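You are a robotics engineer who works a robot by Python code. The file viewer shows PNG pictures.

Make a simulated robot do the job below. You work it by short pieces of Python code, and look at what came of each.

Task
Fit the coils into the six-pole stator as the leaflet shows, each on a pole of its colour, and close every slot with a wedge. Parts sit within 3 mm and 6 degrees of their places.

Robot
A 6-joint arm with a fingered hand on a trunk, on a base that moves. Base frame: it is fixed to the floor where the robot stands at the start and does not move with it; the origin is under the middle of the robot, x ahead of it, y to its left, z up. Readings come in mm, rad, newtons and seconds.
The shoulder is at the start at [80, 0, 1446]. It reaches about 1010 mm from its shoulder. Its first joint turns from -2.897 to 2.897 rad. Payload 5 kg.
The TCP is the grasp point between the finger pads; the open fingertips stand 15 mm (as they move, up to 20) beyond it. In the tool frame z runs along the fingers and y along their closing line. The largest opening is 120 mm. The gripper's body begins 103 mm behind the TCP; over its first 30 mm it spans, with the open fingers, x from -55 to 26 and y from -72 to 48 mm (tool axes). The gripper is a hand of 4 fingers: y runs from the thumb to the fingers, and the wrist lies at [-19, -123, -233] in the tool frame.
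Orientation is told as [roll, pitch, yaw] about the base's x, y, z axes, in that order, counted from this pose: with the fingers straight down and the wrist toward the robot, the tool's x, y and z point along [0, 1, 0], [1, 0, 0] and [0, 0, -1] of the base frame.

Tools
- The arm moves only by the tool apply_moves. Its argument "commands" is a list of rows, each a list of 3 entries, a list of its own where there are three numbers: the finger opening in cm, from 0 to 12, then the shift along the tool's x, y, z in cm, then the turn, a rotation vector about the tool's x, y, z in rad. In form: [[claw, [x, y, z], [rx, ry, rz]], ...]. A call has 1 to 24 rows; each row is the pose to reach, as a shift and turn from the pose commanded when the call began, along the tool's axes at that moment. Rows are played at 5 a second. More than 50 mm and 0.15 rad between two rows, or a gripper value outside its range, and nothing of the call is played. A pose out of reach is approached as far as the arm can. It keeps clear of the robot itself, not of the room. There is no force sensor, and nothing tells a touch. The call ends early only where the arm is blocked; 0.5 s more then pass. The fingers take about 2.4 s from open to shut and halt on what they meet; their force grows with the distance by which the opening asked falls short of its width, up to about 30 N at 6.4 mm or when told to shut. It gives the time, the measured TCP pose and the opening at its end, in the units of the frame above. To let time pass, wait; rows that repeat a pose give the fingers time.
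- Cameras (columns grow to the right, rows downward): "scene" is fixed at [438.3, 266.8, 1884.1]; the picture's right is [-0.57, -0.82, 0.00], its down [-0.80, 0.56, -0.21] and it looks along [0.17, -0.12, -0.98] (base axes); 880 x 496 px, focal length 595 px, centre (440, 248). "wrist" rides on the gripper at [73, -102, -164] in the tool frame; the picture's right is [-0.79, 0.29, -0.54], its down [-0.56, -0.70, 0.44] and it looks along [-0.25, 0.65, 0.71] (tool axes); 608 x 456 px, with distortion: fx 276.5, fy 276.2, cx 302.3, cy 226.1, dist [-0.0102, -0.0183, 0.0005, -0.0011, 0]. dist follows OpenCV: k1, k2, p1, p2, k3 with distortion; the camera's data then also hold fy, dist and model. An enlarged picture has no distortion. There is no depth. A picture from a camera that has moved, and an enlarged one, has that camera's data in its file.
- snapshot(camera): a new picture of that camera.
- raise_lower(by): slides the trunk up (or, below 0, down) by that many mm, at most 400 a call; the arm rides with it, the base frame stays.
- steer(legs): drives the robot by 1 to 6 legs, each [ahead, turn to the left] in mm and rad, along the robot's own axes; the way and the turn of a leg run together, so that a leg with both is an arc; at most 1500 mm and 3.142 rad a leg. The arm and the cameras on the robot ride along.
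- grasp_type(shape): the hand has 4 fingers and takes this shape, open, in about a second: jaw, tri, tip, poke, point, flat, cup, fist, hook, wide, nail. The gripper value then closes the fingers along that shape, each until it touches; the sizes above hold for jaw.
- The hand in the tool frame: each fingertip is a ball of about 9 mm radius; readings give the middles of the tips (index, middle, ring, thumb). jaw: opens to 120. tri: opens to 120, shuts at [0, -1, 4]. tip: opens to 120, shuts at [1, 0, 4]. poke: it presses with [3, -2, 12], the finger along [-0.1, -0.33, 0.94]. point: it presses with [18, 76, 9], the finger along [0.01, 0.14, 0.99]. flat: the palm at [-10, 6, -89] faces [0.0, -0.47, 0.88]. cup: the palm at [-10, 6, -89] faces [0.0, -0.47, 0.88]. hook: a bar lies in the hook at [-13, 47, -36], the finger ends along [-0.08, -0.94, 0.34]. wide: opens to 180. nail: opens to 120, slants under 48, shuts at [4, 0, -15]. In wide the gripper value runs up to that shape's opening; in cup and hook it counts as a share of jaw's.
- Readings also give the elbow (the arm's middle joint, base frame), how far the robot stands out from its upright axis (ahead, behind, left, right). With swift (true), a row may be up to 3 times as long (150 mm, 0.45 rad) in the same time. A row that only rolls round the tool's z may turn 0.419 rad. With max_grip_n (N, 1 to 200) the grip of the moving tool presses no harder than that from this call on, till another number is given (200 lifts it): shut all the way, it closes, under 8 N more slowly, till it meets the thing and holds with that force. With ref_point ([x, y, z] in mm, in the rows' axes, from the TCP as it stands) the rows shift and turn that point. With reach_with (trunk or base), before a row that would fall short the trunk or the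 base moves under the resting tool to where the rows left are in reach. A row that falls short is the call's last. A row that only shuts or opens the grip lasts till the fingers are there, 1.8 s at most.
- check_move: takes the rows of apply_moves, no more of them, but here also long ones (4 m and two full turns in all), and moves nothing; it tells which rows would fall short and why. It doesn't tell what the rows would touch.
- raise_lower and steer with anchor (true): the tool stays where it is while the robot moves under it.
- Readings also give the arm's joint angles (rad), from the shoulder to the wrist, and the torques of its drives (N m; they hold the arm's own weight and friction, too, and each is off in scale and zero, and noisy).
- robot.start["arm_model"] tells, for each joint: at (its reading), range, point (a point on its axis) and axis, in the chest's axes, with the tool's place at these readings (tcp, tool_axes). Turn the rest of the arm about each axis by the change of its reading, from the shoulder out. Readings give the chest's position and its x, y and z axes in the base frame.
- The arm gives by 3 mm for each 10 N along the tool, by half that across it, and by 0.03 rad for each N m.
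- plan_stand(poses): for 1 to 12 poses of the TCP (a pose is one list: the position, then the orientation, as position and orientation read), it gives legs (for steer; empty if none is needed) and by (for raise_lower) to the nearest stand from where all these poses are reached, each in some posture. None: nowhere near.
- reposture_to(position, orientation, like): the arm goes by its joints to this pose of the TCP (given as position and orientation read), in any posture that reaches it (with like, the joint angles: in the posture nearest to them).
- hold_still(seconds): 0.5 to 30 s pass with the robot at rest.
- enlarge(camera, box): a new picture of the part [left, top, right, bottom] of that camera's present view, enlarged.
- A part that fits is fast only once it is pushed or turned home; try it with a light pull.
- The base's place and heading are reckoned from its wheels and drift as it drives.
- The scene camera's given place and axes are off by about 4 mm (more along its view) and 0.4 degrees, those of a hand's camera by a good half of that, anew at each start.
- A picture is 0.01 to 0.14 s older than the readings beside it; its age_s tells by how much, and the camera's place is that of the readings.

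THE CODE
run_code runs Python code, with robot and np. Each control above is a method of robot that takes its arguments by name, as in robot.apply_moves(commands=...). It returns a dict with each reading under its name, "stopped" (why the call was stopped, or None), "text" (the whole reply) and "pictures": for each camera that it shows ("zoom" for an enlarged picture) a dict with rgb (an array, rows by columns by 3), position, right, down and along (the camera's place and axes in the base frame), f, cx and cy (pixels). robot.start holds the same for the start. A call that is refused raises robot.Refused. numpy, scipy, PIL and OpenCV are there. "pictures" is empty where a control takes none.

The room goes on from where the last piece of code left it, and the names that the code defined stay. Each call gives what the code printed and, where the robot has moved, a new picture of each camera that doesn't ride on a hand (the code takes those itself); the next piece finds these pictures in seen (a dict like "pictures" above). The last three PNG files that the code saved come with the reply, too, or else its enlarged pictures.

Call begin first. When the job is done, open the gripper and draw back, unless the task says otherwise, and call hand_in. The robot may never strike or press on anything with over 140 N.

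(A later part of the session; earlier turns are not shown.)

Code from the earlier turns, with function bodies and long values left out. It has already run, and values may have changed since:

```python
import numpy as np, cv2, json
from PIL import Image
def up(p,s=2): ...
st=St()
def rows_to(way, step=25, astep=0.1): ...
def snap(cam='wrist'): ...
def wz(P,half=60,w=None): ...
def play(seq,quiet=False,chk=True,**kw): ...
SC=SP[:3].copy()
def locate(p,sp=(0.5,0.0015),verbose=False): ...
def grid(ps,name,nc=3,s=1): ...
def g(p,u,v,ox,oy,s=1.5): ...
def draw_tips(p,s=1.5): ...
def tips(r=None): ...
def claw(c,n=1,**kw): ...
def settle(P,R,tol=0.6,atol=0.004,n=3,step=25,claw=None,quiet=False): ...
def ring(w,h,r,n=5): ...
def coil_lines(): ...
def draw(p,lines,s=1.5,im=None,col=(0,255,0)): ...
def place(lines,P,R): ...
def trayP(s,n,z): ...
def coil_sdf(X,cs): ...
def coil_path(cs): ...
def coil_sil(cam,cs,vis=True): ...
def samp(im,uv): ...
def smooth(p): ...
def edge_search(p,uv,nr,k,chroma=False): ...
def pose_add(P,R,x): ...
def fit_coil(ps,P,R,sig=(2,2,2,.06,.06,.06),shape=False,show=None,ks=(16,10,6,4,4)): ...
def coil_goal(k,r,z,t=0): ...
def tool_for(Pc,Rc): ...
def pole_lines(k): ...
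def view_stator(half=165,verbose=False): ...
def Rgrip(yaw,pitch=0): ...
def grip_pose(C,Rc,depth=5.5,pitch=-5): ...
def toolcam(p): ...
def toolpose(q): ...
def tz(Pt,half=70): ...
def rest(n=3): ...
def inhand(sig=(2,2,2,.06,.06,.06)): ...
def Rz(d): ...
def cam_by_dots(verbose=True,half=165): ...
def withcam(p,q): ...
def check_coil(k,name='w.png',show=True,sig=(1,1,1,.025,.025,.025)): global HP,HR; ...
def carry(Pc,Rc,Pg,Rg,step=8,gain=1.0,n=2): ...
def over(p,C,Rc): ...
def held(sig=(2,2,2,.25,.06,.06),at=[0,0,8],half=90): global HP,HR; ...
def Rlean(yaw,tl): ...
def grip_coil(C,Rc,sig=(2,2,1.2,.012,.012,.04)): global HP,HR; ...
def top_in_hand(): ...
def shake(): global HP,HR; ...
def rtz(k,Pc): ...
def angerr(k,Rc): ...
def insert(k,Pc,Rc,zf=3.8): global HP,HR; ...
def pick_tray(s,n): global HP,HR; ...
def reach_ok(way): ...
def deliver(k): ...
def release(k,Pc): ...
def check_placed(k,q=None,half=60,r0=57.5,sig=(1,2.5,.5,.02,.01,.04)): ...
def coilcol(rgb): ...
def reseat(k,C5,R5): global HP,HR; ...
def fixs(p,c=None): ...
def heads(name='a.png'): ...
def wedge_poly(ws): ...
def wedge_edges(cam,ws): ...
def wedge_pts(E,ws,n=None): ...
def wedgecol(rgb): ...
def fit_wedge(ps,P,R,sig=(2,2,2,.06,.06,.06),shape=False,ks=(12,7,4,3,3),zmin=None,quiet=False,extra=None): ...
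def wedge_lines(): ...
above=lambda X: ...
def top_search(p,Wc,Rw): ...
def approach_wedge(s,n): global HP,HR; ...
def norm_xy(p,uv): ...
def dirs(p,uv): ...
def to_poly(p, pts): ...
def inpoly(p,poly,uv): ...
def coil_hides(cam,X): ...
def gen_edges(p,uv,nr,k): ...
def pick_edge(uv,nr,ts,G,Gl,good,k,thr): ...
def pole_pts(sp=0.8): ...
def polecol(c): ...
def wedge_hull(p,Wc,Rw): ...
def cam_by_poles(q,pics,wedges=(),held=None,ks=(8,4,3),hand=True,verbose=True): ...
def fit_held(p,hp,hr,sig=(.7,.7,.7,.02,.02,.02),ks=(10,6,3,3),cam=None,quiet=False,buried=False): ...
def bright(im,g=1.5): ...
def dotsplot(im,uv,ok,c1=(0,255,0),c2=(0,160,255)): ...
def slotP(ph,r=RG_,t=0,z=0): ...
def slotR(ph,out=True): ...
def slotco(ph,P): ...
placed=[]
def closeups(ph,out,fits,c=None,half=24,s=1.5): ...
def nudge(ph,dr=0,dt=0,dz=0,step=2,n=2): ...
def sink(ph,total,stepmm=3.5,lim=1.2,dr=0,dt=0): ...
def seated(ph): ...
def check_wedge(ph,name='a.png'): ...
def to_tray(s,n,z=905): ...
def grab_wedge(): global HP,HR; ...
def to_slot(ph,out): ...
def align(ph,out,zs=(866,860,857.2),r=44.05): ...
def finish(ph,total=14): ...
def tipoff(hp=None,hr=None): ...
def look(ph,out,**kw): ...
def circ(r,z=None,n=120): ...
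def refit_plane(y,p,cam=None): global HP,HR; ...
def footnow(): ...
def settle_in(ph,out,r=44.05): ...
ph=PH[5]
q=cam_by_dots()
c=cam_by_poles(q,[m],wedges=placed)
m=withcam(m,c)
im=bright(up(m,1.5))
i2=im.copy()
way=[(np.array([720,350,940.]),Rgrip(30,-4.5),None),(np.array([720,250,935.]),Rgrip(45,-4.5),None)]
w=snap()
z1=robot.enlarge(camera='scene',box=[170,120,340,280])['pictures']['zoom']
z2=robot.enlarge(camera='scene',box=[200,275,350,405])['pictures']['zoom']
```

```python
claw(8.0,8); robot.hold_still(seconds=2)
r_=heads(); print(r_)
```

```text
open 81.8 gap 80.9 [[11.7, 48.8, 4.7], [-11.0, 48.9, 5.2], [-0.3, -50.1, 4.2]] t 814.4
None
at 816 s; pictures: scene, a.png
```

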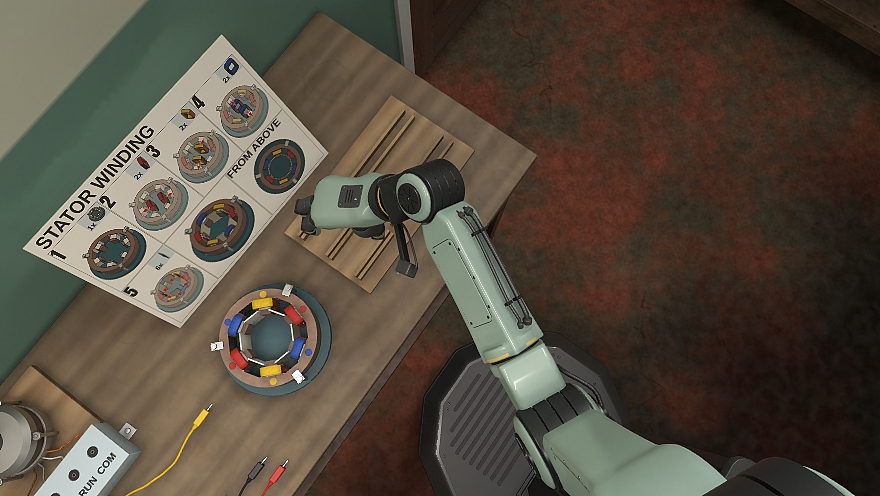

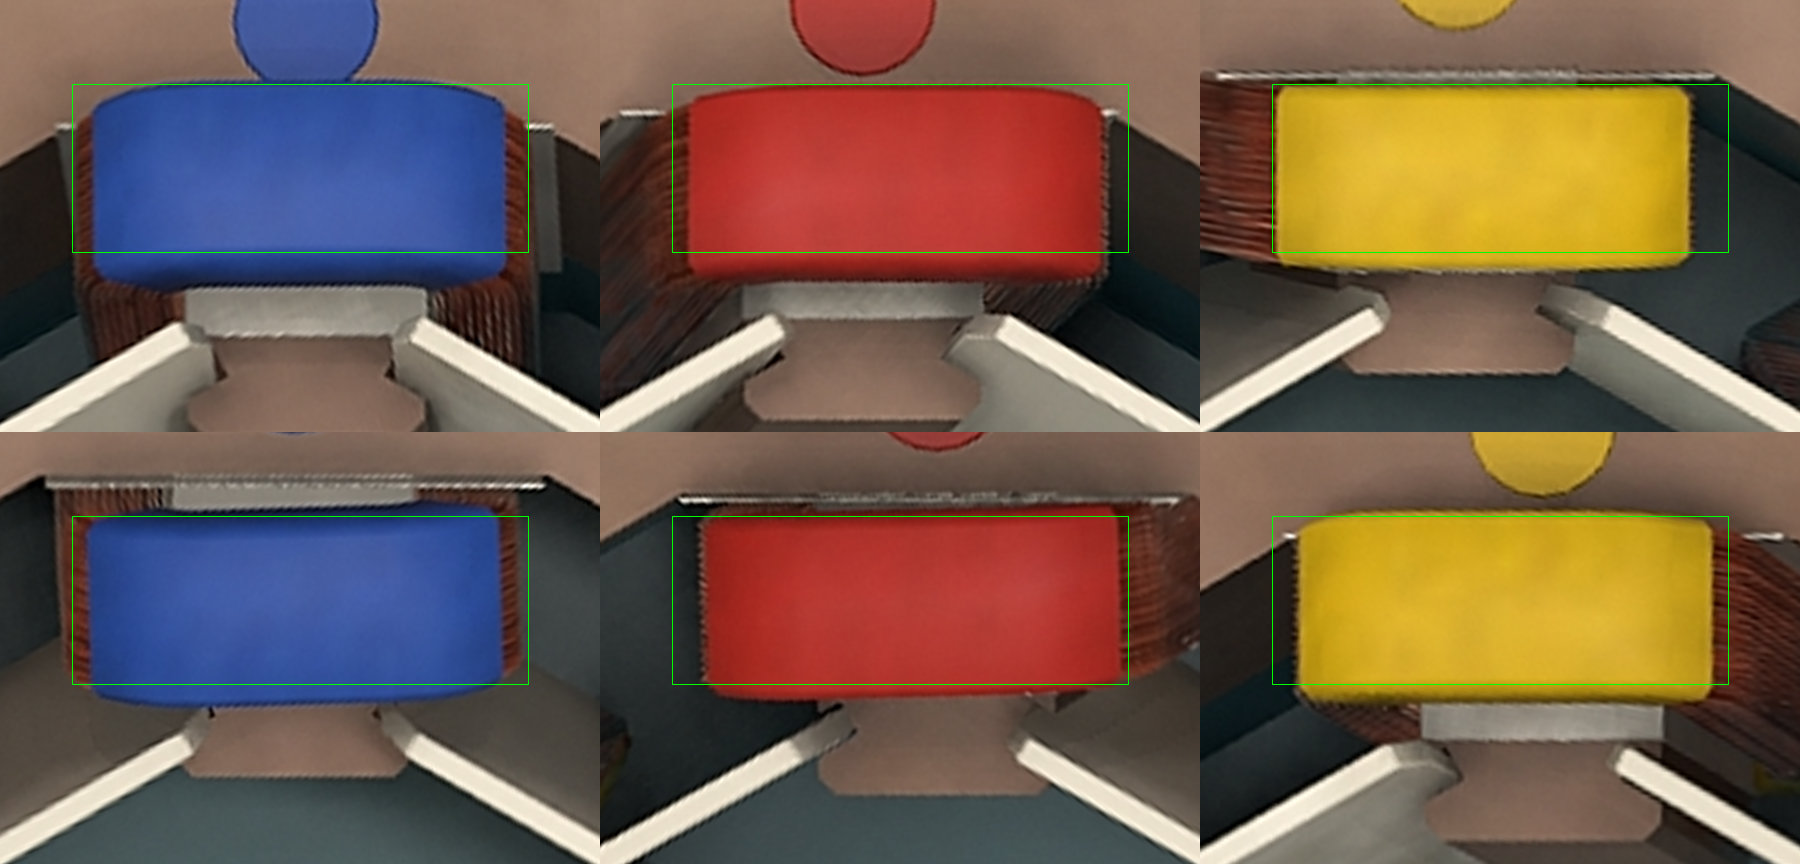

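Request:
hand_in()

```text
Handed in.
```

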